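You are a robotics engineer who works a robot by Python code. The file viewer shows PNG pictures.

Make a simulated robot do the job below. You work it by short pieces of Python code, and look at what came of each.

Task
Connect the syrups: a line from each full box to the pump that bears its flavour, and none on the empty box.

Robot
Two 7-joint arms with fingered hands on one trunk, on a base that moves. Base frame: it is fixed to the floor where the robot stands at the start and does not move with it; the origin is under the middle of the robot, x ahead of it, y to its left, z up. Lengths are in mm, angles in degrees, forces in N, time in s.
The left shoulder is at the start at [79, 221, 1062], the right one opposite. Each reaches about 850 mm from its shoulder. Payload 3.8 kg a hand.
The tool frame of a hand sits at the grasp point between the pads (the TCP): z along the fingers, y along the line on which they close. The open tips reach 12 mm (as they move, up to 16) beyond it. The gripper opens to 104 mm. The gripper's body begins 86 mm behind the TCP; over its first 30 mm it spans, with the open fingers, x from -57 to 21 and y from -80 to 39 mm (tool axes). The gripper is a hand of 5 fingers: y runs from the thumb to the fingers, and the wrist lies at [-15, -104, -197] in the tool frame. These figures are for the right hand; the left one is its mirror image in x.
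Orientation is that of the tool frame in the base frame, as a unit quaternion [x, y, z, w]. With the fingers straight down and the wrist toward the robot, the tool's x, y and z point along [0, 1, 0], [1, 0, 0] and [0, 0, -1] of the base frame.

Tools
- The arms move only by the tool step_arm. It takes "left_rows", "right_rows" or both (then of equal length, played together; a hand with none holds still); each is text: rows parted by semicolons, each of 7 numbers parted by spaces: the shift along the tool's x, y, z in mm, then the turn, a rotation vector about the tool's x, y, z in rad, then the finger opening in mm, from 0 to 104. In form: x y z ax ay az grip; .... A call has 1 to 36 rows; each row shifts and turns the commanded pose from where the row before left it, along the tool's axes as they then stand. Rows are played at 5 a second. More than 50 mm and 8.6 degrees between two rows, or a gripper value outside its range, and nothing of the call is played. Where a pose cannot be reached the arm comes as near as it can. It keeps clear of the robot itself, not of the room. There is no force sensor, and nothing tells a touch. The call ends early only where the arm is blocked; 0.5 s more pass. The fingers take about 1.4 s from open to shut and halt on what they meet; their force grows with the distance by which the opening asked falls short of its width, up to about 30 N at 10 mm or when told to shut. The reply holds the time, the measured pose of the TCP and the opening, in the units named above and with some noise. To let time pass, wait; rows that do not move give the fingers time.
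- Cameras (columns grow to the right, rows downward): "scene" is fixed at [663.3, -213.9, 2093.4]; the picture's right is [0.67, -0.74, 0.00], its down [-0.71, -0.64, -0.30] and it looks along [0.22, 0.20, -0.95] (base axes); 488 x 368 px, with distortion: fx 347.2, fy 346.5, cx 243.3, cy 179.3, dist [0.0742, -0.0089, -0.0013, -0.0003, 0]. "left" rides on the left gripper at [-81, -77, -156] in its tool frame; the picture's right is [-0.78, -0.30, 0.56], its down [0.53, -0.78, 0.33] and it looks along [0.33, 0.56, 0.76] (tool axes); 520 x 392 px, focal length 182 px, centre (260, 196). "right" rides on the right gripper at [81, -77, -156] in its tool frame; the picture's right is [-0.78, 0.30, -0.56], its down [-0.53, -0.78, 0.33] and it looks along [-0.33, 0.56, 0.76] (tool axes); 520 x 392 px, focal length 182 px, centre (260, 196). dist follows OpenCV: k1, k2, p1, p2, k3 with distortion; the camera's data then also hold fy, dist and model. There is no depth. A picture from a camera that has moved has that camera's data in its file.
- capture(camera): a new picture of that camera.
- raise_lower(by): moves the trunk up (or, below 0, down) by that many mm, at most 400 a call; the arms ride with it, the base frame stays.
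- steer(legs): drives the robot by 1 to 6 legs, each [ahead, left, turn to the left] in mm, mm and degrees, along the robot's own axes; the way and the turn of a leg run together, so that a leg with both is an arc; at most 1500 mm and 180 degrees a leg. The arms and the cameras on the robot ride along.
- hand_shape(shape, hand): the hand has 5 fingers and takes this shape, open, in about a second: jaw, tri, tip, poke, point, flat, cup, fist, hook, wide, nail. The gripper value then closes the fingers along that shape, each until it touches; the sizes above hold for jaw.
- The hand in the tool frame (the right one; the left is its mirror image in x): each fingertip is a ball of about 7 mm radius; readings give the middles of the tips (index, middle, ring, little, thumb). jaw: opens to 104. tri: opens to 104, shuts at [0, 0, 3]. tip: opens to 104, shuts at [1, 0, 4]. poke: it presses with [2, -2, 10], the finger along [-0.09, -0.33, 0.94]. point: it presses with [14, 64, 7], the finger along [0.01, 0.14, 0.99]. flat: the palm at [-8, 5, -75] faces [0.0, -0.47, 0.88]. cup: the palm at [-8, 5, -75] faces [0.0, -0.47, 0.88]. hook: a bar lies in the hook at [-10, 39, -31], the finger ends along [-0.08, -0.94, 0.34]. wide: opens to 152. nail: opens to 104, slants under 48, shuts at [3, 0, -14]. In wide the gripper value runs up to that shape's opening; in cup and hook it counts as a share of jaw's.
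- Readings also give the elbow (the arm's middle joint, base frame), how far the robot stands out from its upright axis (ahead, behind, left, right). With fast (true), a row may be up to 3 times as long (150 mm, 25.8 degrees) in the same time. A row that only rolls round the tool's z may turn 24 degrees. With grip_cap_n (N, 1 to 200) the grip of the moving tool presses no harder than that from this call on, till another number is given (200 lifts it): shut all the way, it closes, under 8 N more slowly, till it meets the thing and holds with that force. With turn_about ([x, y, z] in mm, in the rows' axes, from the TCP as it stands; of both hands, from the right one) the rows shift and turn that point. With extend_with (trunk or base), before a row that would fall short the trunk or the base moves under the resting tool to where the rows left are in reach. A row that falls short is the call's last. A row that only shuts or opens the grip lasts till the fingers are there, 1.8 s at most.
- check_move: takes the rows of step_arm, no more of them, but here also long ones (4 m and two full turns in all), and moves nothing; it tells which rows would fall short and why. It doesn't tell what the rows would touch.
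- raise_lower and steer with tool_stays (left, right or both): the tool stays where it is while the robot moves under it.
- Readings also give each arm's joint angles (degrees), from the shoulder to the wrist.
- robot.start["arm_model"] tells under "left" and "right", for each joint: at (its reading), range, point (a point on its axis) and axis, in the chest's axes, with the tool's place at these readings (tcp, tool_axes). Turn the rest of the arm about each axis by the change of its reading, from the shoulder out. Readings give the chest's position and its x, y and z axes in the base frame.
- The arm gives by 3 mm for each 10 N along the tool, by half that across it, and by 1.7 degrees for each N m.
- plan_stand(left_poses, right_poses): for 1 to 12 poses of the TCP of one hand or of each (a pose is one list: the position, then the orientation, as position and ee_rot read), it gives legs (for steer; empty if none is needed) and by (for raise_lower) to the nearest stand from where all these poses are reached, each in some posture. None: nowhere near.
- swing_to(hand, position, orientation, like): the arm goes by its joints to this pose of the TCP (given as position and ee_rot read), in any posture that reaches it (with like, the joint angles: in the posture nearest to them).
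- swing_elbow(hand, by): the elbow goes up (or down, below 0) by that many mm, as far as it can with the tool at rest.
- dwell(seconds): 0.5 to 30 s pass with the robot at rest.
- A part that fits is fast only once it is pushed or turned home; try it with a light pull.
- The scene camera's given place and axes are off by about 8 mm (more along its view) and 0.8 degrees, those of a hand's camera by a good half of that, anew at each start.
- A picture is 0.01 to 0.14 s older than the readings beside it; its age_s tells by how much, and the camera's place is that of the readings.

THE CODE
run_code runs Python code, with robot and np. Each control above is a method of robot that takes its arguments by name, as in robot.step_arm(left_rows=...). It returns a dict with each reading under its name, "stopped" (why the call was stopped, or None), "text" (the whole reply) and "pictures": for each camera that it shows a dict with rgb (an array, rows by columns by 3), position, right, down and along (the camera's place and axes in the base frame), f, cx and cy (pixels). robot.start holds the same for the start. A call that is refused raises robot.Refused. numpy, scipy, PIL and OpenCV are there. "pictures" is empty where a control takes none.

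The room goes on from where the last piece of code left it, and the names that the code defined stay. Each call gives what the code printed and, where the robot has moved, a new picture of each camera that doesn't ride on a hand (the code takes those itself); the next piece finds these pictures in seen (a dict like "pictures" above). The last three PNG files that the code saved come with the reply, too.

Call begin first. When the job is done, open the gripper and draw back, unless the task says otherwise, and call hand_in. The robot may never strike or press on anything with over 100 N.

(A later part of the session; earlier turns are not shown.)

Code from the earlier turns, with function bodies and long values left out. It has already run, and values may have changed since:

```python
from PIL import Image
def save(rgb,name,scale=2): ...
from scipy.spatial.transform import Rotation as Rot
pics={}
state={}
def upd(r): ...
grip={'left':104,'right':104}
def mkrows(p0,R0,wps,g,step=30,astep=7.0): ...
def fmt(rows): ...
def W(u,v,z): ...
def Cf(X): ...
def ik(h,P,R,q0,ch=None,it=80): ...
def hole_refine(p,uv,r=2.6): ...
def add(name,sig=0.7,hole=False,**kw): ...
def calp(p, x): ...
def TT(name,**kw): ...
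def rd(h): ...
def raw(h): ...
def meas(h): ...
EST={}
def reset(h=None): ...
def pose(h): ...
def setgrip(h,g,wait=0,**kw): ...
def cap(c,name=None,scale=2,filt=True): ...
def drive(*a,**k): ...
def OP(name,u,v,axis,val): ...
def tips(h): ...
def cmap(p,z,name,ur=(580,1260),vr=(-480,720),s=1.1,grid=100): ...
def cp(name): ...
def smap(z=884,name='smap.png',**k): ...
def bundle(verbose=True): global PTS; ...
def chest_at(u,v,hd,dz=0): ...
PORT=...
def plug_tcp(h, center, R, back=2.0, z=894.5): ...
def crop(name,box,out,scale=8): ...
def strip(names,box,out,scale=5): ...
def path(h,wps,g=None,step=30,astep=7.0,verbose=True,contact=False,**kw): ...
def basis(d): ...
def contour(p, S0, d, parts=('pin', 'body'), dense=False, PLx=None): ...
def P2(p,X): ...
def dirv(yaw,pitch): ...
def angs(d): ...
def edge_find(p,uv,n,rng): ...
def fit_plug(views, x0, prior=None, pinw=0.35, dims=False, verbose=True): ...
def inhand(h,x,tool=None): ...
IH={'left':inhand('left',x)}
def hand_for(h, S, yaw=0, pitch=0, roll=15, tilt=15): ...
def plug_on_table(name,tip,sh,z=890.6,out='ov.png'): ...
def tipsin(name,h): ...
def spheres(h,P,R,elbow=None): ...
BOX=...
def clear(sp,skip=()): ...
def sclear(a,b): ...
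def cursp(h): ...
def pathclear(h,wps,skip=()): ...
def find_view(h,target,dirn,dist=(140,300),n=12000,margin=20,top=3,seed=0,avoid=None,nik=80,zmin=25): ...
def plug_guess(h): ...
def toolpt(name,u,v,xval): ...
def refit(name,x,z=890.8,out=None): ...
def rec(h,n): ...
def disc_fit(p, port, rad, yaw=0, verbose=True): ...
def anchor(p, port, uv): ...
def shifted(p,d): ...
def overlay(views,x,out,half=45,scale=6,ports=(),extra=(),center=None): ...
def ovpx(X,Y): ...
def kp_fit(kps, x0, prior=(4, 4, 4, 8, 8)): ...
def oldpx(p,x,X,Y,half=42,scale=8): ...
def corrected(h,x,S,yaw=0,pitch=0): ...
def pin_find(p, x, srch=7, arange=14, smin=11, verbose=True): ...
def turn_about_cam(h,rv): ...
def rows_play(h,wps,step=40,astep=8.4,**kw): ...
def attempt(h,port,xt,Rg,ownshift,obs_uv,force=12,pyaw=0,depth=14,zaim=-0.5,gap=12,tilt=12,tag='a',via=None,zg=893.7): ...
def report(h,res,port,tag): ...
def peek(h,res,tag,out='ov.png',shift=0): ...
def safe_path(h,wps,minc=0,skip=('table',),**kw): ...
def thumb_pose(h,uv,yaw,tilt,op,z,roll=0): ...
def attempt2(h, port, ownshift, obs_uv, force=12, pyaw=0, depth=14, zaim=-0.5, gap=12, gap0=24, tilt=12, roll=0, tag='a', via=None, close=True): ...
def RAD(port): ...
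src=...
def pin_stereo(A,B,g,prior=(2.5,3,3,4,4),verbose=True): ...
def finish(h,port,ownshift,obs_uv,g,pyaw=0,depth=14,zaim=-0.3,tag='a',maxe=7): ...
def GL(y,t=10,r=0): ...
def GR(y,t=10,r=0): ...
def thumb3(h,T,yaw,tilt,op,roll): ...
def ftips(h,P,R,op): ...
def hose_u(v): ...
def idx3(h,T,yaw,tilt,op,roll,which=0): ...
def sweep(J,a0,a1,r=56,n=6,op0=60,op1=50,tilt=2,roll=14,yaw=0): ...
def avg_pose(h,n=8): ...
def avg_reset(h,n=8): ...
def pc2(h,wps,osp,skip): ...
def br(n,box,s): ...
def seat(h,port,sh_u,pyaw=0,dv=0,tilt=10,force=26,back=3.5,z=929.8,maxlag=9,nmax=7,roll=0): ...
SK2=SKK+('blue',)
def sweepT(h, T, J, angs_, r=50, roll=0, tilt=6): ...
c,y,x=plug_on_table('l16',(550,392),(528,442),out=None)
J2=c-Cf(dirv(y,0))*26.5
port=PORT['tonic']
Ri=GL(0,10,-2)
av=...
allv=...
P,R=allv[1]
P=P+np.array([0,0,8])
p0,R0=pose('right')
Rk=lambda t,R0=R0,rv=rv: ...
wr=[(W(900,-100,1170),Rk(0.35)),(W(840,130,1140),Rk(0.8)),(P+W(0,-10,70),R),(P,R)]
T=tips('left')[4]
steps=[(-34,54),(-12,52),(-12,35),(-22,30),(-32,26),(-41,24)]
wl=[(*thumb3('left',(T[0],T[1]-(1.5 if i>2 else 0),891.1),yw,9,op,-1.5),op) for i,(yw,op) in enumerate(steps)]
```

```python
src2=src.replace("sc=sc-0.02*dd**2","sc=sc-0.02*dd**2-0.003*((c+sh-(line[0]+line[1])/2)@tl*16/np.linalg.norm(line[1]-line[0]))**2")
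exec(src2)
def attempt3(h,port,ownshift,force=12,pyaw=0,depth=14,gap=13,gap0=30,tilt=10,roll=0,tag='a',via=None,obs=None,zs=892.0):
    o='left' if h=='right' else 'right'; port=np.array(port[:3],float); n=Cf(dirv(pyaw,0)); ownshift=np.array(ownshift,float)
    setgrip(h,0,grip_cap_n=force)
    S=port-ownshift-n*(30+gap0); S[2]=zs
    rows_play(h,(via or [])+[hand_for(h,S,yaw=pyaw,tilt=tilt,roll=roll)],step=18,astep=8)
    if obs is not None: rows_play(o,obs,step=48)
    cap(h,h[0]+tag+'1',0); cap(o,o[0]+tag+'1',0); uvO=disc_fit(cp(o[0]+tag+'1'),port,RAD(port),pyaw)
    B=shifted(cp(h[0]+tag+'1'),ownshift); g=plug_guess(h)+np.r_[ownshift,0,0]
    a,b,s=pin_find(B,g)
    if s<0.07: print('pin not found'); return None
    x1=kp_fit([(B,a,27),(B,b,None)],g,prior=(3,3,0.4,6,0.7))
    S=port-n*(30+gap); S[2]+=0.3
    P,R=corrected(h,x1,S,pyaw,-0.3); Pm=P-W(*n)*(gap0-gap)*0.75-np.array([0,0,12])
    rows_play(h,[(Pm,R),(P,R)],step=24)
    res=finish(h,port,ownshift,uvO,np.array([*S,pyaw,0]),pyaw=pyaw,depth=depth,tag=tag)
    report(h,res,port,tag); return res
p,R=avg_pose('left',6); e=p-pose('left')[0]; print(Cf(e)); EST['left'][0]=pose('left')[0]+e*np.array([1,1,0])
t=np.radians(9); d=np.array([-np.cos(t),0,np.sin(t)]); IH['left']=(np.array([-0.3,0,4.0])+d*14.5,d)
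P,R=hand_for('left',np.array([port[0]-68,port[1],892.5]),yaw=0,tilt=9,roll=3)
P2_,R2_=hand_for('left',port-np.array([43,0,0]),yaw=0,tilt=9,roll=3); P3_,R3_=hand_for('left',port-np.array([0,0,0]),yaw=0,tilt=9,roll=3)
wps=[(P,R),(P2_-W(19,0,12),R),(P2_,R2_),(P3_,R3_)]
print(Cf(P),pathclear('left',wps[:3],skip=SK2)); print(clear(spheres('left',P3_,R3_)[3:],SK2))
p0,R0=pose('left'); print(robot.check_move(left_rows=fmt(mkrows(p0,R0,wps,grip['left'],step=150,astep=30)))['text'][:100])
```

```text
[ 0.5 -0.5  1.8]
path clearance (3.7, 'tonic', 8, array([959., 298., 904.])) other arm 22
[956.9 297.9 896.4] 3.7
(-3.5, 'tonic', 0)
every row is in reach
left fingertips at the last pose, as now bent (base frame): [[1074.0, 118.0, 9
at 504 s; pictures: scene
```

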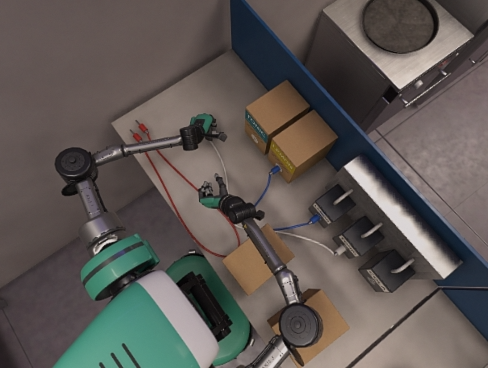

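```python
res=attempt3('left',port,(0.3,-0.5,0.2),tilt=9,roll=3,gap0=44,zs=892.5,tag='e')
```

```text
left width 16.6 tips [[-9.3, 15.1, 4.1], [9.0, 14.3, 3.8], [25.0, -7.3, -57.1], [35.3, -7.7, -64.1], [0.2, -17.2, 3.2]]
disc shift px [ 1.77 -0.09] radius 20.13 rms 0.06
pin score 0.204 shift [-0.8 -0.2] turn -5.5
plug [965.87 295.86 892.69   4.91   0.03] sd [0.39 0.72 0.4  1.97 0.7 ] tip [995.76 298.43 892.7 ] res [0.06 0.08 0.14]
disc shift px [ 1.49 -0.01] radius 20.16 rms 0.06
anchor shift [ 0.7 -0.7 -0.4]
pin score 0.155 shift [ 1. -2.] turn 3.0
pin score 0.158 shift [-1.2 -0.8] turn -2.5
plug [999.51 301.22 922.52  -3.14   3.02] sd [0.29 0.75 0.85 1.91 2.15] tip [1029.42  299.58  924.09] res [ 0.33 -0.13 -0.39  0.25 -0.18  0.46]
correction [ 0.  -2.   1.6]
pushed 1.3000000000000114 err [-2.9  0.6 -0.5] w 17.1
at 508 s; pictures: scene, ov.png
```

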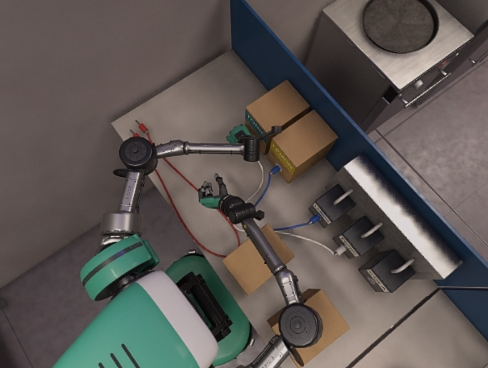

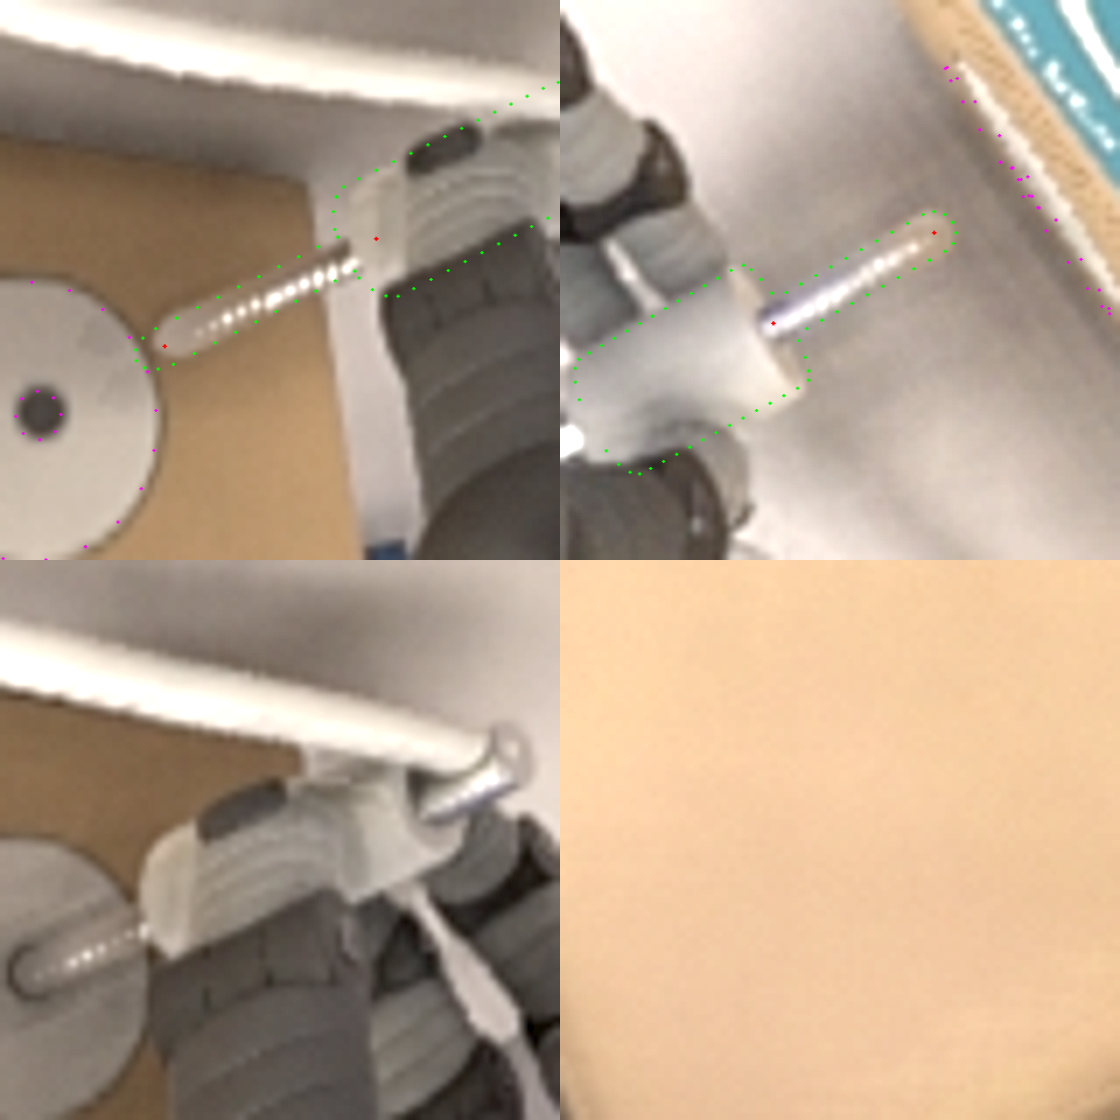

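```python
def seat2(h,pyaw=0,force=26,back=3.5,first=9,maxlag=9,nmax=6):
    n=Cf(dirv(pyaw,0))
    p,R=pose(h); rows_play(h,[(p+W(*(n*first)),R)],step=3)
    e=Cf(meas(h)[0]-pose(h)[0]); print('first',Cf(meas(h)[0]),e,state[h+'_width'])
    p,R=pose(h); rows_play(h,[(p+W(*(n*min(0,e@n+1))),R)],step=4)
    setgrip(h,30)
    p,R=pose(h); rows_play(h,[(p-W(*(n*back)),R)],step=4); T=Cf(pose(h)[0])
    setgrip(h,0,grip_cap_n=force)
    for k in range(nmax):
        p,R=pose(h); rows_play(h,[(p+W(*(n*(5 if k<2 else 3.5))),R)],step=3)
        e=Cf(meas(h)[0]-pose(h)[0]); adv=(Cf(meas(h)[0])-T)@n; print('advance',round(adv,1),'lag',round(-e@n,1),state[h+'_width'])
        if -e@n>maxlag or (adv>15 and -e@n>6): break
    p,R=pose(h); rows_play(h,[(p+W(*(n*(e@n))),R)],step=4)
    setgrip(h,33)
    p,R=pose(h); path(h,[(p+W(*(-n*6+np.array([0,0,14]))),R),(p+W(*(-n*25+np.array([0,0,40]))),R),(p+W(*(-n*70+np.array([0,0,45]))),R)],step=12)
seat2('left')
cap('right','r14',0); cap('left','l18',0)
A=anchor(cp('r14'),port,disc_fit(cp('r14'),port,20)); B=anchor(cp('l18'),port,disc_fit(cp('l18'),port,20))
x=fit_plug([A,B],[1039,port[1],925.9,0,0],prior=[6,1,1,2,2],pinw=0)
overlay([A,B],x,'ov.png',half=45,scale=6,ports=[port],center=(1028,port[1],926))
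```

```text
first [1012.9  300.5  930.7] [-3.3  1.  -1. ] 16.6
left width 29.4 tips [[-8.3, 22.1, 4.2], [8.0, 22.0, 3.5], [24.6, -6.5, -57.7], [35.6, -8.2, -63.0], [1.8, -22.7, 2.8]]
left width 15.6 tips [[-7.9, 13.4, 3.8], [9.5, 13.9, 3.3], [25.3, -7.0, -57.3], [35.5, -7.6, -63.4], [-0.1, -16.2, 1.6]]
advance 0.3 lag 4.7 13.1
advance 2.7 lag 7.3 12.2
advance 6.2 lag 7.3 11.4
advance 7.1 lag 9.9 10.7
left width 34.5 tips [[-9.2, 24.0, 4.2], [8.2, 23.0, 3.9], [25.1, -6.4, -57.1], [37.2, -7.9, -63.1], [-0.9, -25.0, 2.6]]
left uvz [945.7 299.3 978. ] err [-1.8 -0.2  1.4] ang [-0.  -0.2 -0.1] w 34.3 q [103, 65, -92, 106, 60, -106, 125] elb [630, 410, 1161] t 520.6
disc shift px [-2.44 -0.52] radius 20.43 rms 0.06
anchor shift [-1.   1.2  1.2]
disc shift px [-0.48  0.6 ] radius 19.98 rms 0.06
anchor shift [0.8 0.2 0.2]
plug [1035.53  297.05  926.43   -2.2     1.15] sd [0.17 0.3  0.32 0.88 0.87] tip [1065.5   295.89  927.03]
at 521 s; pictures: scene, ov.png
```

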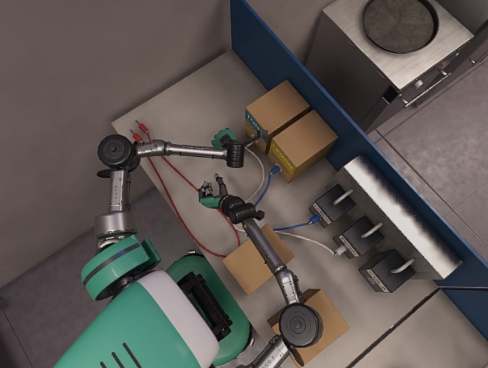

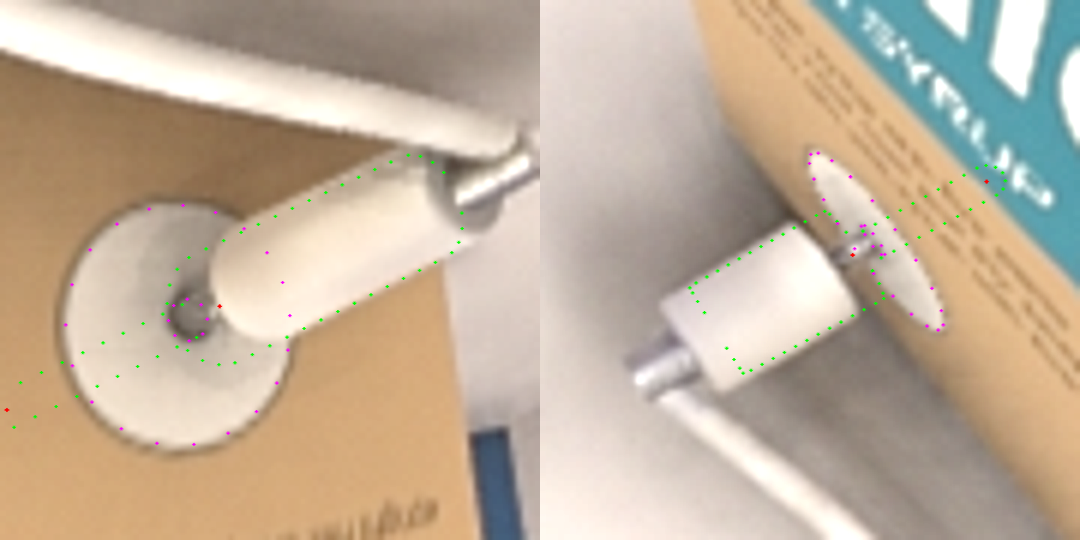

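```python
x=fit_plug([A,B],[1029,port[1],925.9,0,0],prior=[3,1,1,2,2],pinw=0)
gap_=port[0]-x[0]; print(gap_)
PORT['tonic']=PORT['tonic']+np.array([1.2,0,0]); port=PORT['tonic']
seat('left',port,gap_,dv=-0.3,tilt=10,roll=3,z=928.5,maxlag=12,force=26,back=3)
p,R=pose('left'); path('left',[(p+W(-40,0,0),R)])
cap('right','r14',0); cap('left','l18',0)
A=anchor(cp('r14'),port,disc_fit(cp('r14'),port,20)); B=anchor(cp('l18'),port,disc_fit(cp('l18'),port,20))
x=fit_plug([A,B],[1040,port[1],925.9,0,0],prior=[6,1,1,2,2],pinw=0)
overlay([A,B],x,'ov.png',half=45,scale=6,ports=[port],center=(1028,port[1],926))
```

```text
plug [1029.71  297.45  926.11    0.82   -0.22] sd [0.13 0.29 0.25 0.89 0.78] tip [1059.7   297.89  925.99]
10.5935222022797
left uvz [1011.6  297.9  927.7] err [-1.8  0.5 -0.8] ang [-0.1  0.4  0.1] w 34.3 q [97, 52, -93, 87, 57, -99, 128] elb [680, 369, 1149] t 523.5
left width 17.9 tips [[-8.8, 14.8, 4.0], [8.9, 12.4, 3.8], [24.3, -7.4, -56.8], [35.9, -7.7, -64.3], [0.3, -17.0, 1.9]]
advance -0.1 lag 4.4 14.9
advance 4.8 lag 4.5 14.5
advance 10.6 lag 3.7 14.0
advance 12.8 lag 5.0 14.0
advance 14.5 lag 6.8 14.0
left width 36.2 tips [[-8.2, 28.3, 3.7], [9.8, 23.7, 4.2], [25.0, -6.8, -56.8], [37.6, -7.8, -64.2], [-0.3, -24.6, 3.2]]
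left uvz [993.2 298.3 971.7] err [ 0.3  0.7 -1.5] ang [ 0.1 -0.  -0. ] w 32.8 q [99, 56, -90, 92, 58, -105, 126] elb [669, 377, 1161] t 532.8
left uvz [954.5 298.1 972.3] err [ 1.5  0.3 -0.4] ang [ 0. -0. -0.] w 32.8 q [102, 62, -92, 103, 60, -107, 130] elb [643, 400, 1159] t 533.8
disc shift px [-1.42  0.88] radius 20.48 rms 0.06
anchor shift [-0.8  0.5 -0.4]
disc shift px [0.75 0.34] radius 20.22 rms 0.07
anchor shift [-0.5  0.7  0.1]
plug [1041.37  297.14  926.06    0.88   -2.26] sd [0.2  0.28 0.34 0.9  0.96] tip [1071.34  297.6   924.87]
at 534 s; pictures: scene, ov.png
```

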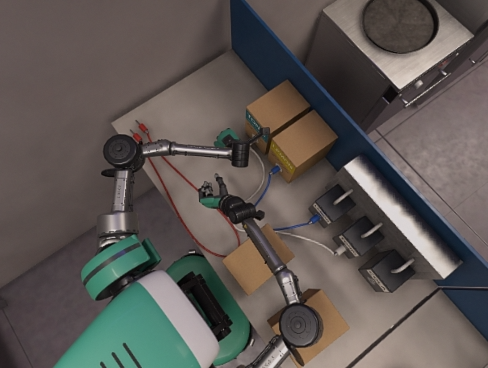

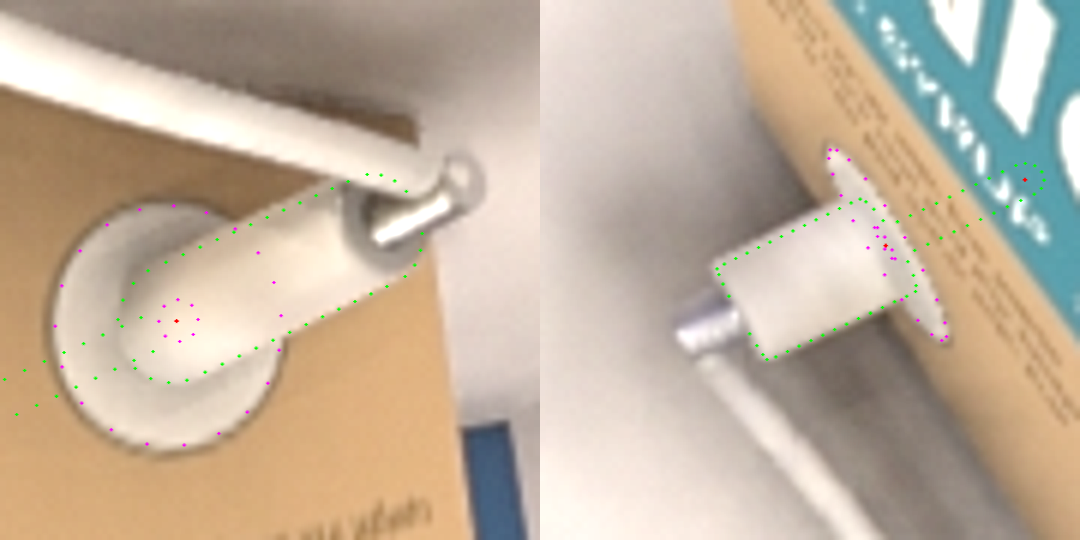

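```python
BOX['plug4']=(990,1042,283,313,880,940)
p0,R0=pose('right'); Rp=GR(10,8,10); rv=Rot.from_matrix(R0.T@Rp).as_rotvec(); Rk=lambda t,R0=R0,rv=rv:R0@Rot.from_rotvec(rv*t).as_matrix()
wr=[(p0+W(0,-10,70),R0),(W(840,130,1140),Rk(0.2)),(W(900,-100,1170),Rk(0.65)),(W(930,-280,1150),Rp)]
r=safe_path('right',wr,minc=10,skip=SK2)
wl=[(W(900,330,1010),GL(-40,8,0)),(W(800,500,1000),GL(-85,3,0))]
r=safe_path('left',wl,minc=10,skip=SK2)
r=drive(424,-150,-0.5)
print(Cf(pose('left')[0]),Cf(pose('right')[0]))
wl=[(W(735,575,965),GL(-88,2,0))]
r=safe_path('left',wl,minc=10,skip=SK2)
cap('left','l19',2); smap()
```

```text
path clearance (25.9, 'cola', 8, array([ 817.,  235., 1026.])) other arm 9
Traceback (most recent call last):
  File "code149", line 5, in <module>
    r=safe_path('right',wr,minc=10,skip=SK2)
  File "code78", line 6, in safe_path
    if c<minc: raise Exception('too tight')
               ^^^^^^^^^^^^^^^^^^^^^^^^^^^^
Exception: too tight
at 534 s; pictures: none, as the robot has not moved
```

```python
wl=[(W(930,380,1000),GL(-25,8,0)),(W(820,520,1000),GL(-85,3,0))]
r=safe_path('left',wl,minc=10,skip=SK2)
r=safe_path('right',wr,minc=10,skip=SK2)
r=drive(424,-150,-0.5)
print(Cf(pose('left')[0]),Cf(pose('right')[0]))
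wl=[(W(735,575,965),GL(-88,2,0))]
r=safe_path('left',wl,minc=10,skip=SK2)
cap('left','l19',2); smap()
```

```text
path clearance (32.2, 'plug4', 0, array([951., 305., 975.])) other arm 62
left uvz [819.2 522.1 999.8] err [-0.8  2.1 -0.2] ang [-0.  -0.3 -0.2] w 32.8 q [108, 111, -90, 99, 96, -64, -7] elb [403, 442, 1138] t 536.9
path clearance (25.9, 'cola', 8, array([ 817.,  235., 1026.])) other arm 200
right uvz [ 930.8 -279.  1153.7] err [0.8 1.  3.7] ang [-0.  -0.1  0.1] w 33.5 q [146, 38, -118, 96, -79, 104, -52] elb [639, -444, 1329] t 542.0
robot [ 423.  -153.2   -0.8] out [535.0, 366.0, 655.0, 462.0]
[818.2 430.5 999.4] [ 928.1 -369.7 1151.9]
path clearance (36.8, 'wallL', 7, array([735., 575., 965.])) other arm 638
left uvz [733.6 575.5 963.8] err [-1.4  0.5 -1.2] ang [-0.2 -0.3  0.1] w 32.8 q [112, 111, -95, 68, 108, -69, -43] elb [406, 354, 1127] t 546.2
at 546 s; pictures: scene, l19.png, smap.png
```

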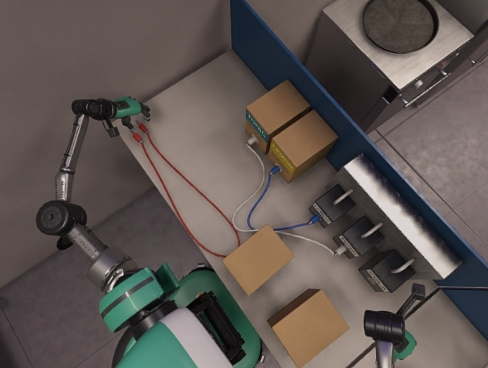

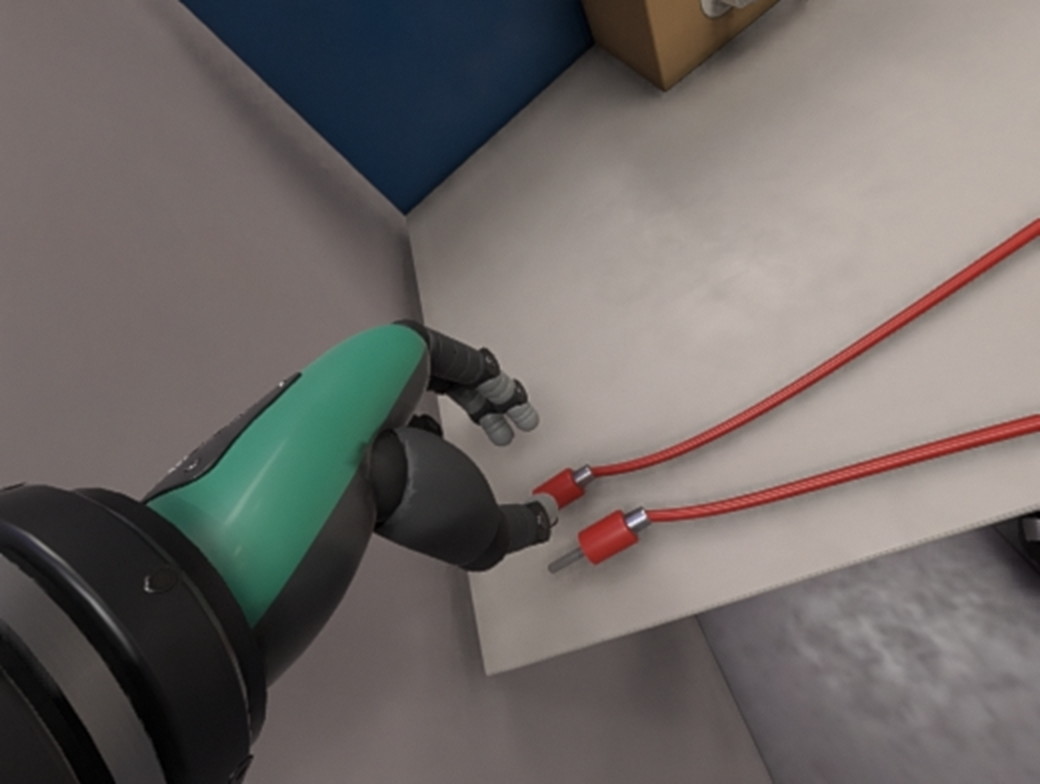

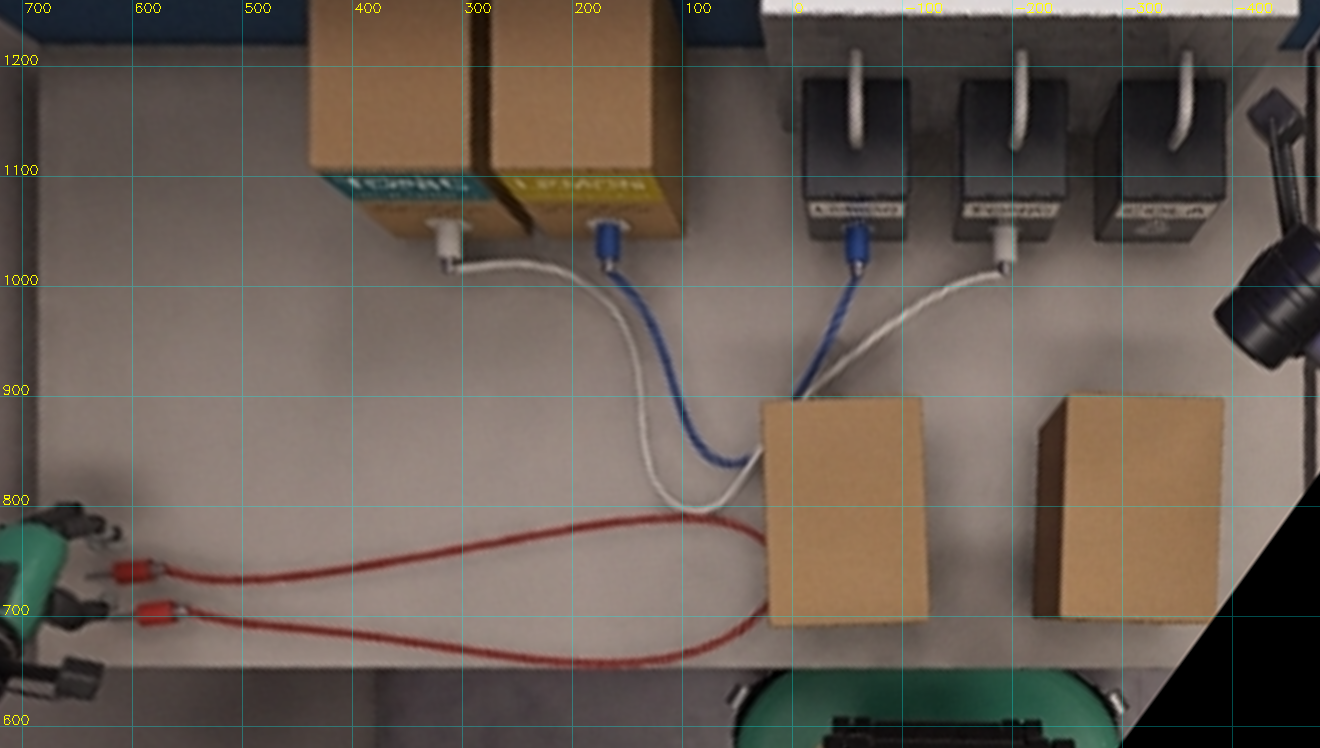

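```python
c2,y2,xr2=plug_on_table('l19',(550,571),(585,550),out='ov2.png')
a=OP('l19',591,471,2,890.6); b=OP('l19',540,500,2,890.6); print(a,b,angs(W(*(b-a))))
x0=[b[0],b[1],890.6,angs(W(*(b-a)))[0],0]
xr1=fit_plug([cp('l19')],x0,prior=[4,4,0.05,6,0.3],pinw=0); overlay([cp('l19')],xr1,'ov.png',half=45,scale=7)
c1=xr1[:3]-Cf(dirv(xr1[3],0))*14.5; print(c1)
```

```text
plug [698.83 585.62 890.6   96.56   0.24] sd [0.11 0.15 0.2  0.39 0.78] tip [695.4  615.42 890.73]
centre [700.5 571.2 890.6] yaw 96.6
[741.3 565.  890.6] [738.3 606.8 890.6] (np.float64(93.98367232803855), np.float64(0.0))
plug [736.78 606.82 890.6   96.14   0.  ] sd [0.25 0.22 0.05 0.79 0.3 ] tip [733.57 636.65 890.6 ]
[738.3 592.4 890.6]
at 546 s; pictures: ov2.png, ov.png
```

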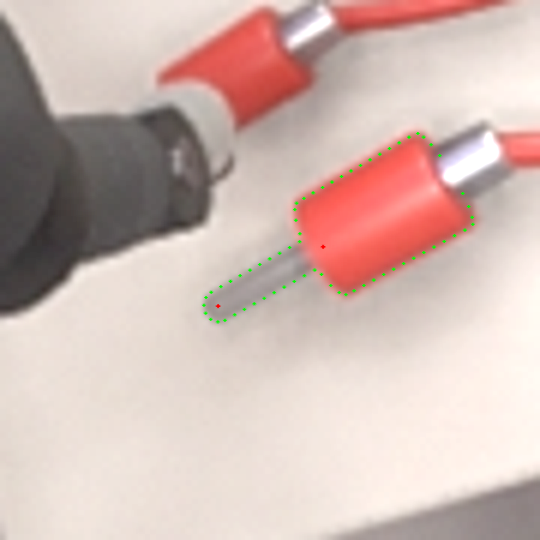

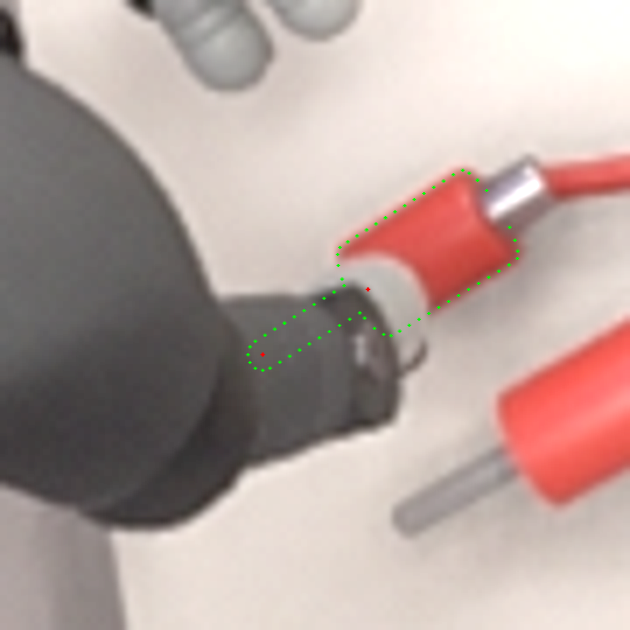

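```python
Rg=GL(-84,6,-1); Pg=plug_tcp('left',c1,Rg,back=0,z=895.0); print(Cf(Pg))
arc=[(W(755,582,940),GL(-86,6)),(W(860,520,1010),GL(-100,6)),(W(950,390,1130),GL(-115,8)),(W(985,220,1190),GL(-135,8)),(W(988,60,1125),GL(-155,10)),(W(978,-80,1040),GL(-172,10)),(W(965,-220,1000),GL(-180,10)),(W(955,-325,975),GL(-180,9)),(W(953,-300,925),GL(-180,9)),(W(953,-300,897),GL(-180,9))]
wps=[(Pg+np.array([0,0,30]),Rg),(Pg,Rg)]+arc
print(pathclear('left',wps,skip=SK2))
q=state['left_joint angles']
for P,R in wps:
    q,ep,ea,el=ik('left',P,R,q); print(Cf(P).round(),q.round(),round(ep,1),Cf(el).round(),clear(spheres('left',P,R,el),SK2))
p0,R0=pose('left'); print(robot.check_move(left_rows=fmt(mkrows(p0,R0,wps,grip['left'],step=150,astep=30)))['text'][:300])
```

```text
[738.3 592.7 895. ]
path clearance (6.4, 'empty', 8, array([ 953., -300.,  902.])) other arm 56
6.4
[738. 593. 925.] [ 110.  107. -102.   59.  119.  -63.  -47.] 0.0 [ 424.  358. 1134.] (13.3, 'wallL', 7)
[738. 593. 895.] [ 111.  106. -109.   58.  123.  -60.  -50.] 0.0 [ 428.  358. 1130.] (13.3, 'wallL', 7)
[755. 582. 940.] [105. 105. -97.  60. 119. -65. -45.] 0.0 [ 434.  360. 1142.] (19.8, 'wallL', 7)
[ 860.  520. 1010.] [ 90.  88. -71.  53. 113. -77. -45.] 0.0 [ 517.  360. 1156.] (57.0, 'wallL', 7)
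[ 950.  390. 1130.] [107.  68. -64.  47. 100. -94. -37.] 0.0 [ 612.  327. 1185.] (79.8, 'tonic', 1)
[ 985.  220. 1190.] [114.  54. -70.  54. 108. -98. -32.] 0.0 [ 661.  289. 1214.] (112.9, 'lemon', 0)
[ 988.   60. 1125.] [102.  46. -66.  67. 113. -92. -33.] 0.0 [ 701.  256. 1178.] (64.5, 'lemon', 0)
[ 978.  -80. 1040.] [ 92.  31. -65.  69. 109. -87. -38.] 0.0 [ 742.  192. 1135.] (43.3, 'tL', 2)
[ 965. -220. 1000.] [ 90.  10. -66.  58. 103. -83. -40.] 0.0 [ 767.   90. 1121.] (21.5, 'pT', 2)
[ 955. -325.  975.] [ 90.  -8. -68.  42.  99. -77. -41.] 0.0 [ 760.   -0. 1126.] (-5.4, 'cola', 15)
[ 953. -300.  925.] [ 84.  -2. -69.  50.  96. -74. -41.] 0.0 [ 760.   30. 1091.] (-29.3, 'cola', 15)
[ 953. -300.  897.] [ 81.  -2. -69.  49.  94. -73. -43.] 0.0 [ 757.   27. 1078.] (-39.0, 'cola', 15)
every row is in reach
left fingertips at the last pose, as now bent (base frame): [[865.0, -495.0, 892.0], [883.0, -499.0, 889.0], [913.0, -473.0, 945.0], [926.0, -475.0, 950.0], [883.0, -450.0, 891.0]]
at 546 s; pictures: scene
```

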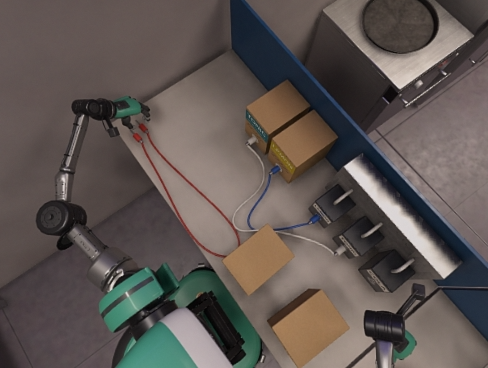

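```python
r=upd(robot.raise_lower(by=70)); upd(robot.dwell(seconds=0.6)); reset()
r=upd(robot.swing_elbow(hand='left',by=40)); upd(robot.dwell(seconds=0.5)); avg_reset('left',5)
print(state['chest position'],Cf(state['left_elbow']),Cf(pose('left')[0]),Cf(pose('right')[0]))
r=safe_path('left',[(Pg+np.array([0,0,28]),Rg,28)],minc=5,skip=SK2,step=20)
r=path('left',[(Pg,Rg)],step=5,contact=True)
cap('left','l20',0); crop('l20',(200,160,340,300),'c.png',6); print(tips('left')[[0,1,4]],state['chest position'])
q=state['left_joint angles']
for P,R in arc:
    q,ep,ea,el=ik('left',P,R,q,it=16); print(Cf(P).round(),q.round(),round(ep,1),Cf(el).round(),clear(spheres('left',P,R,el),SK2))
```

```text
left avg - est [-0.3  0.5 -0. ] [0.  0.  0.1] t 549.9
[375.7, -226.1, 1228.8] [ 408.1  353.9 1277.7] [ 735.3  575.6 1035.1] [ 928.8 -370.  1221.9]
path clearance (13.3, 'wallL', 7, array([738., 593., 923.])) other arm 792
left uvz [739.1 591.6 925.4] err [ 0.8 -1.   2.4] ang [ 0.1  0.2 -0.5] w 28.3 q [59, 97, -89, 51, 156, -50, -65] elb [454, 363, 1232] t 551.7
left uvz [738.  593.4 895.2] err [-0.2  0.8  0.2] ang [ 0.1  0.  -0.1] w 28.3 q [58, 94, -94, 48, 163, -48, -70] elb [467, 359, 1218] t 553.5
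[[760.  585.8 892.2]
 [758.  603.6 889.8]
 [717.8 589.9 891.9]] [375.7, -226.1, 1228.8]
[755. 582. 940.] [ 62.  97. -85.  52. 147. -52. -59.] 0.0 [ 454.  362. 1232.] (19.8, 'wallL', 7)
[ 860.  520. 1010.] [ 70.  84. -66.  47. 120. -68. -51.] 0.0 [ 516.  355. 1214.] (57.0, 'wallL', 7)
[ 950.  390. 1130.] [ 88.  68. -58.  48. 101. -87. -40.] 0.0 [ 593.  327. 1229.] (79.8, 'tonic', 1)
[ 985.  220. 1190.] [ 94.  55. -58.  58. 102. -93. -35.] 0.0 [ 645.  291. 1243.] (112.9, 'lemon', 0)
[ 988.   60. 1125.] [ 86.  44. -60.  66. 106. -88. -37.] 0.0 [ 685.  249. 1211.] (64.5, 'lemon', 0)
[ 978.  -80. 1040.] [ 81.  28. -65.  63. 105. -83. -46.] 0.0 [ 722.  177. 1178.] (43.3, 'tL', 2)
[ 965. -220. 1000.] [ 81.   6. -69.  48. 102. -79. -49.] 0.0 [ 742.   70. 1172.] (21.5, 'pT', 2)
[ 955. -325.  975.] [ 84. -17. -70.  19. 101. -74. -57.] 0.0 [ 720.  -49. 1189.] (18.3, 'pC', 2)
[ 953. -300.  925.] [ 77. -10. -71.  29.  99. -71. -56.] 0.0 [ 726.  -14. 1155.] (13.7, 'pC', 3)
[ 953. -300.  897.] [ 76. -14. -71.  21.  99. -69. -62.] 0.0 [ 719.  -34. 1151.] (6.4, 'empty', 8)
at 553 s; pictures: scene, c.png
```

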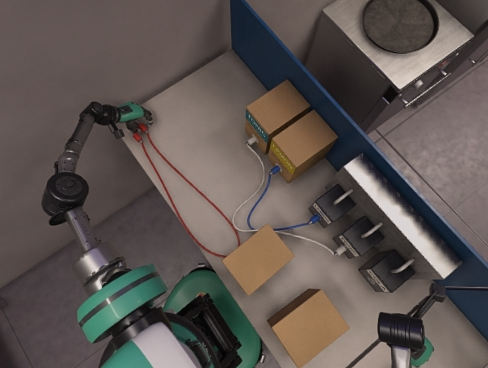

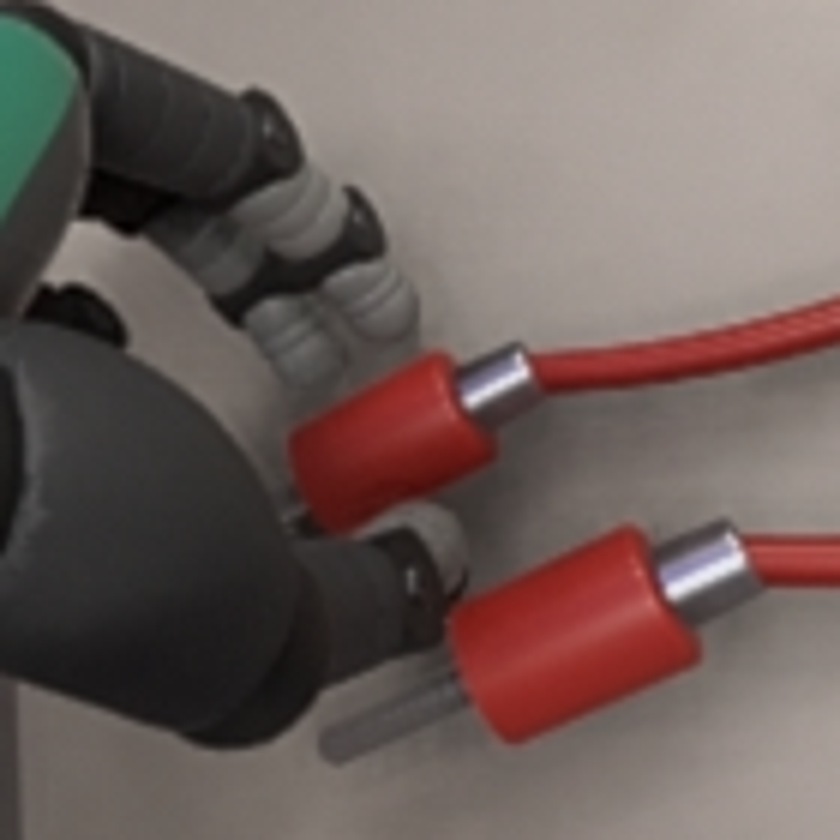

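```python
rows_play('left',[(Pg+W(0,-0.8,-0.3),Rg)],step=5)
setgrip('left',0,grip_cap_n=12)
r=rows_play('left',arc[:1],step=20); w=state['left_width']; print('w',w)
if 14<w<21:
    r=rows_play('left',arc[1:4],step=48,astep=8); cap('scene','sA',0); print(state['left_width'],Cf(state['left_elbow']))
    r=rows_play('left',arc[4:7],step=48,astep=8); cap('scene','sB',0); el=Cf(state['left_elbow']); print(state['left_width'],el,state['chest position'],state['time_s'])
    if el[2]>1160 and state['left_width']>9:
        r=rows_play('left',[(W(956,-300,980),GL(-180,9)),(W(954,-288,930),GL(-180,9))],step=40); print(clear(cursp('left'),SK2),Cf(state['left_elbow']))
        if clear(cursp('left'),SK2)[0]>8: r=path('left',[(W(954,-288,896.5),GL(-180,9))],step=10,contact=True)
    cap('left','l21',2)
cmap(cp('sA'),884,'a.png',ur=(500,1260),s=0.55); cmap(cp('sB'),884,'b.png',ur=(500,1260),s=0.55)
Image.fromarray(np.concatenate([np.array(Image.open('a.png')),np.array(Image.open('b.png'))],1)).save('c.png')
save(pics['l21']['rgb'],'l21.png',2); smap()
```

```text
left width 16.9 tips [[-8.7, 14.2, 4.0], [7.9, 13.4, 4.2], [24.0, -8.2, -59.9], [36.3, -8.3, -64.7], [-0.4, -17.1, 3.1]]
w 16.2
15.9 [ 644.   288.5 1246.8]
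14.6 [ 742.3   64.8 1171.7] [375.3, -225.6, 1233.7] 563.0
(12.7, 'pC', 3) [ 731.4    2.8 1163.6]
left uvz [ 953.4 -289.5  896.9] err [-0.6 -1.5  0.4] ang [ 0.1  0.1 -0. ] w 15.4 q [76, -11, -78, 24, 106, -68, -62] elb [722, -21, 1156] t 565.8
at 568 s; pictures: scene, c.png, l21.png, smap.png
```

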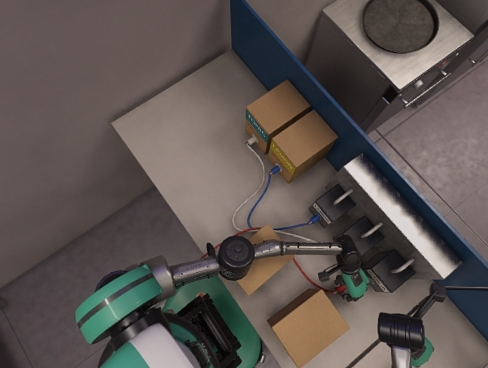

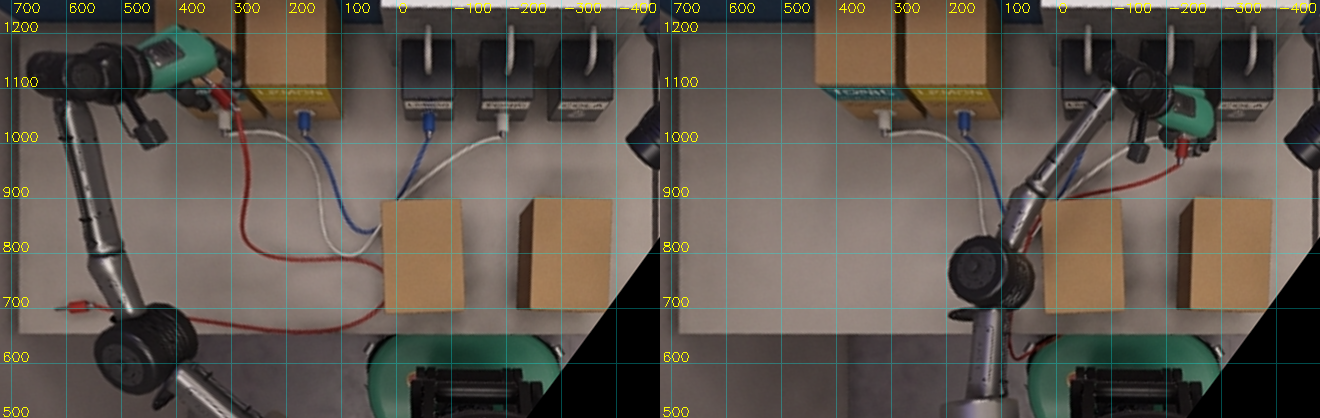

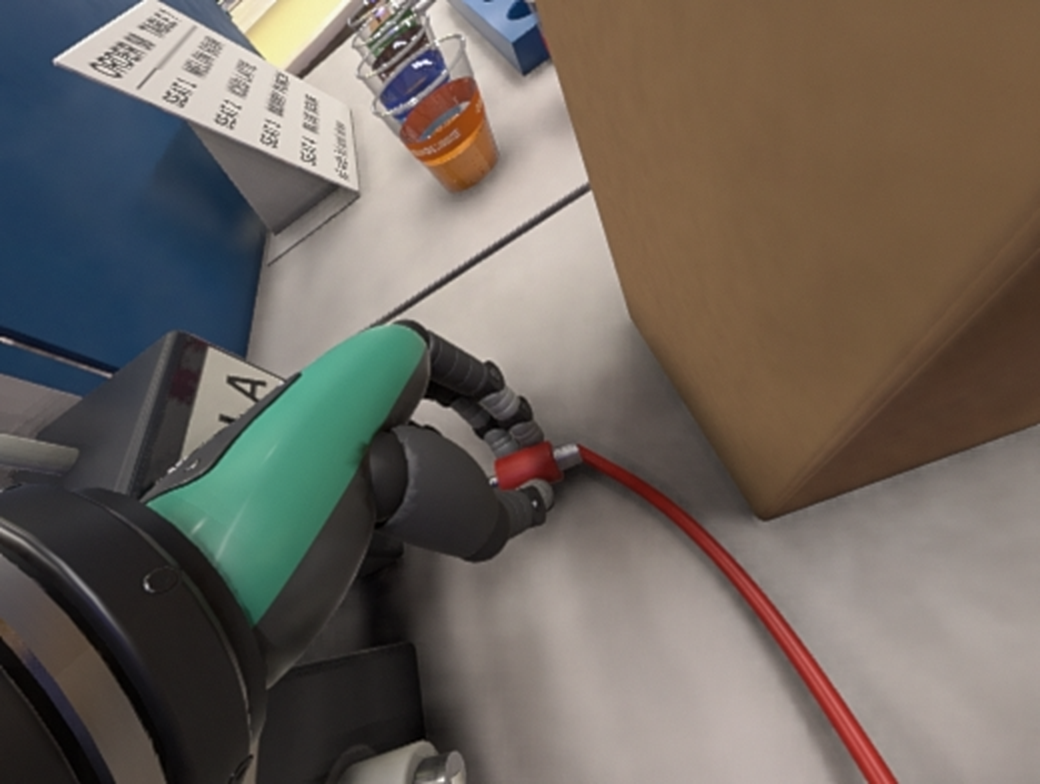

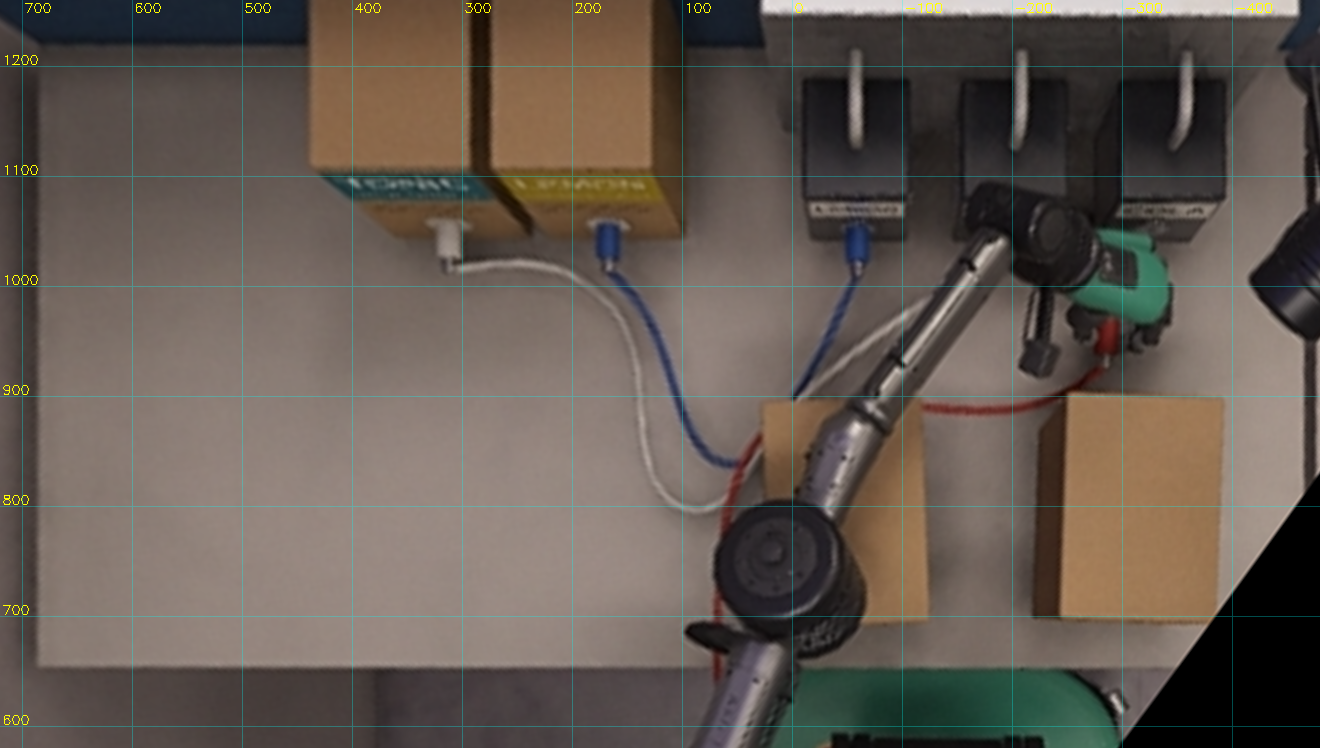

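```python
cap('scene','sC',0)
r=path('left',[(W(960,-263,896.5),GL(-180,9))],step=6,contact=True)
cap('scene','sD',0); cap('left','l22',2)
cmap(cp('sC'),884,'a.png',ur=(560,1060),vr=(-380,160),s=1.2); cmap(cp('sD'),884,'b.png',ur=(560,1060),vr=(-380,160),s=1.2)
Image.fromarray(np.concatenate([np.array(Image.open('a.png')),np.array(Image.open('b.png'))],1)).save('c.png')
crop('sD',(150,200,300,330),'c2.png',6)
```

```text
left uvz [ 959.3 -265.1  894.7] err [-0.7 -2.1 -1.8] ang [ 0.2  0.2 -0. ] w 15.8 q [75, -6, -77, 30, 106, -68, -61] elb [731, 5, 1145] t 573.2
at 573 s; pictures: scene, b.png, c.png, c2.png
```

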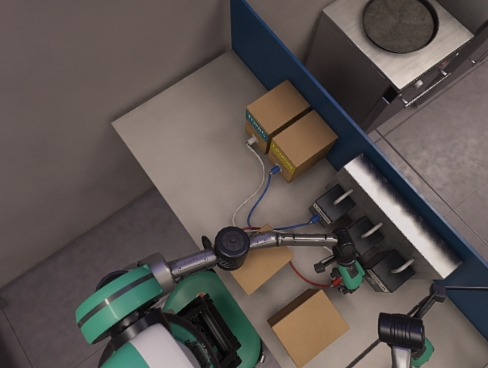

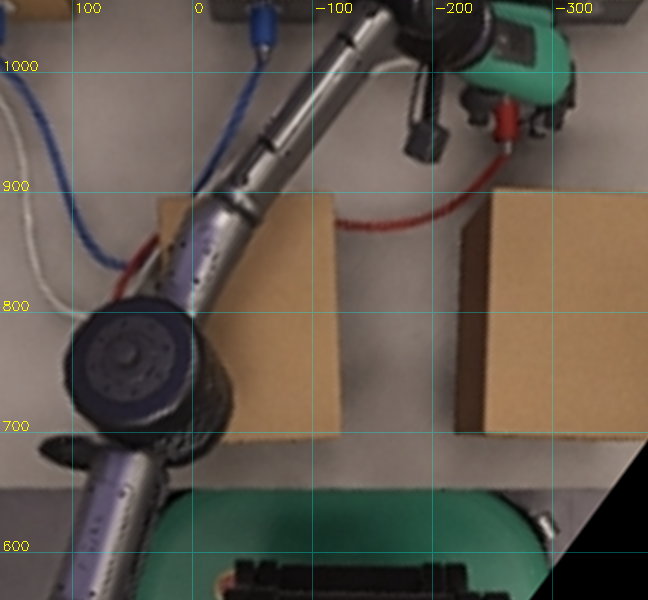

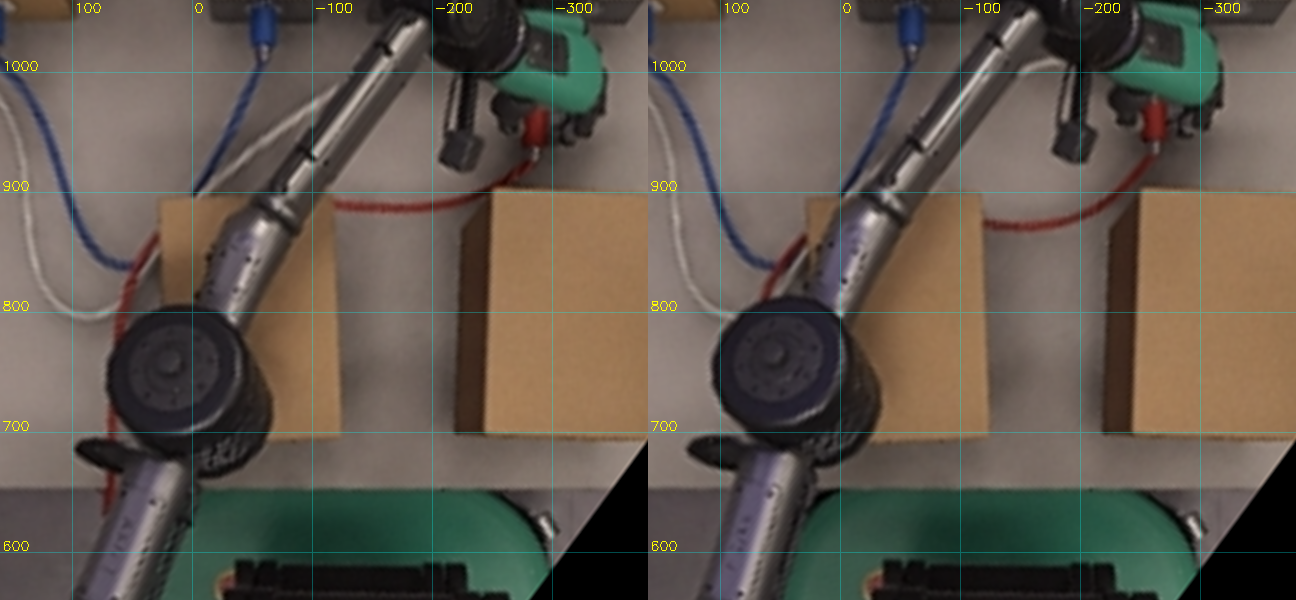

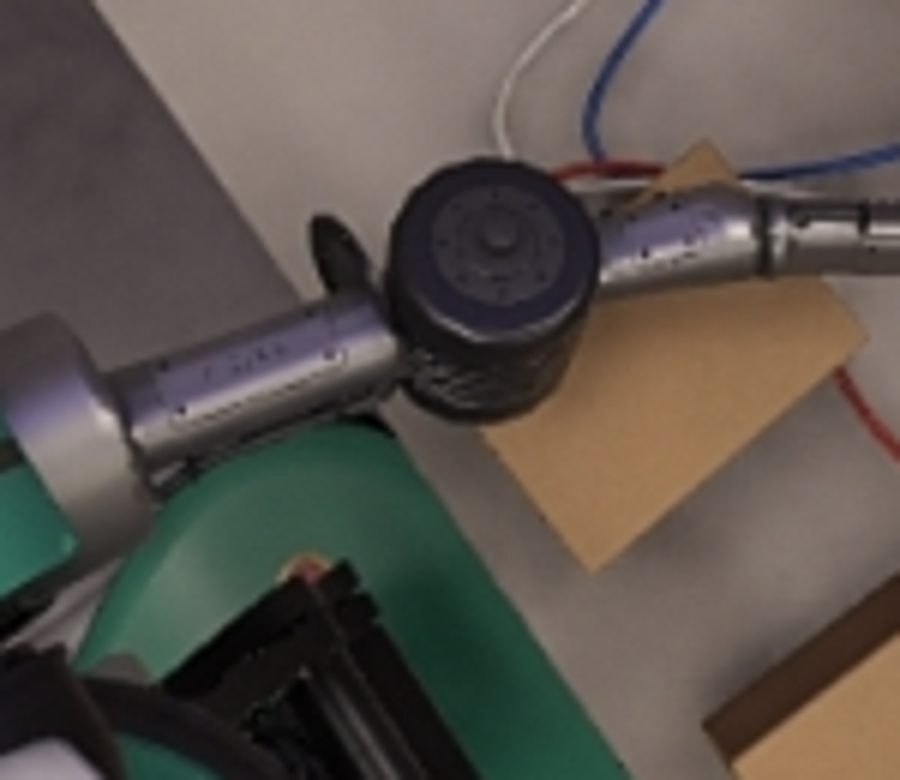

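```python
r=path('left',[(W(957,-292,897),GL(-180,8))],step=6,contact=True)
cap('left','l23',0)
setgrip('left',24); cap('left','l24',0)
upd(robot.dwell(seconds=1.0)); cap('left','l25',0)
ims=[np.array(crop(n,(200,170,370,310),None,3)) for n in ('l23','l24','l25')]
Image.fromarray(np.concatenate(ims,1)).save('c.png'); print(tips('left')[[0,1,4]],clear(cursp('left'),SK2))
```

```text
left uvz [ 955.4 -293.2  896.1] err [-1.6 -1.2 -0.9] ang [ 0.   0.1 -0.2] w 14.8 q [76, -11, -77, 24, 105, -67, -62] elb [721, -18, 1154] t 578.5
left width 24.8 tips [[-8.4, 18.1, 4.1], [9.5, 20.3, 4.2], [25.6, -3.6, -66.3], [36.2, -4.4, -70.8], [2.9, -21.8, 2.8]]
[[ 949.3 -304.9  894.6]
 [ 964.  -310.2  892.4]
 [ 957.8 -274.2  894.9]] (8.7, 'pT', 5)
at 581 s; pictures: scene, c.png
```

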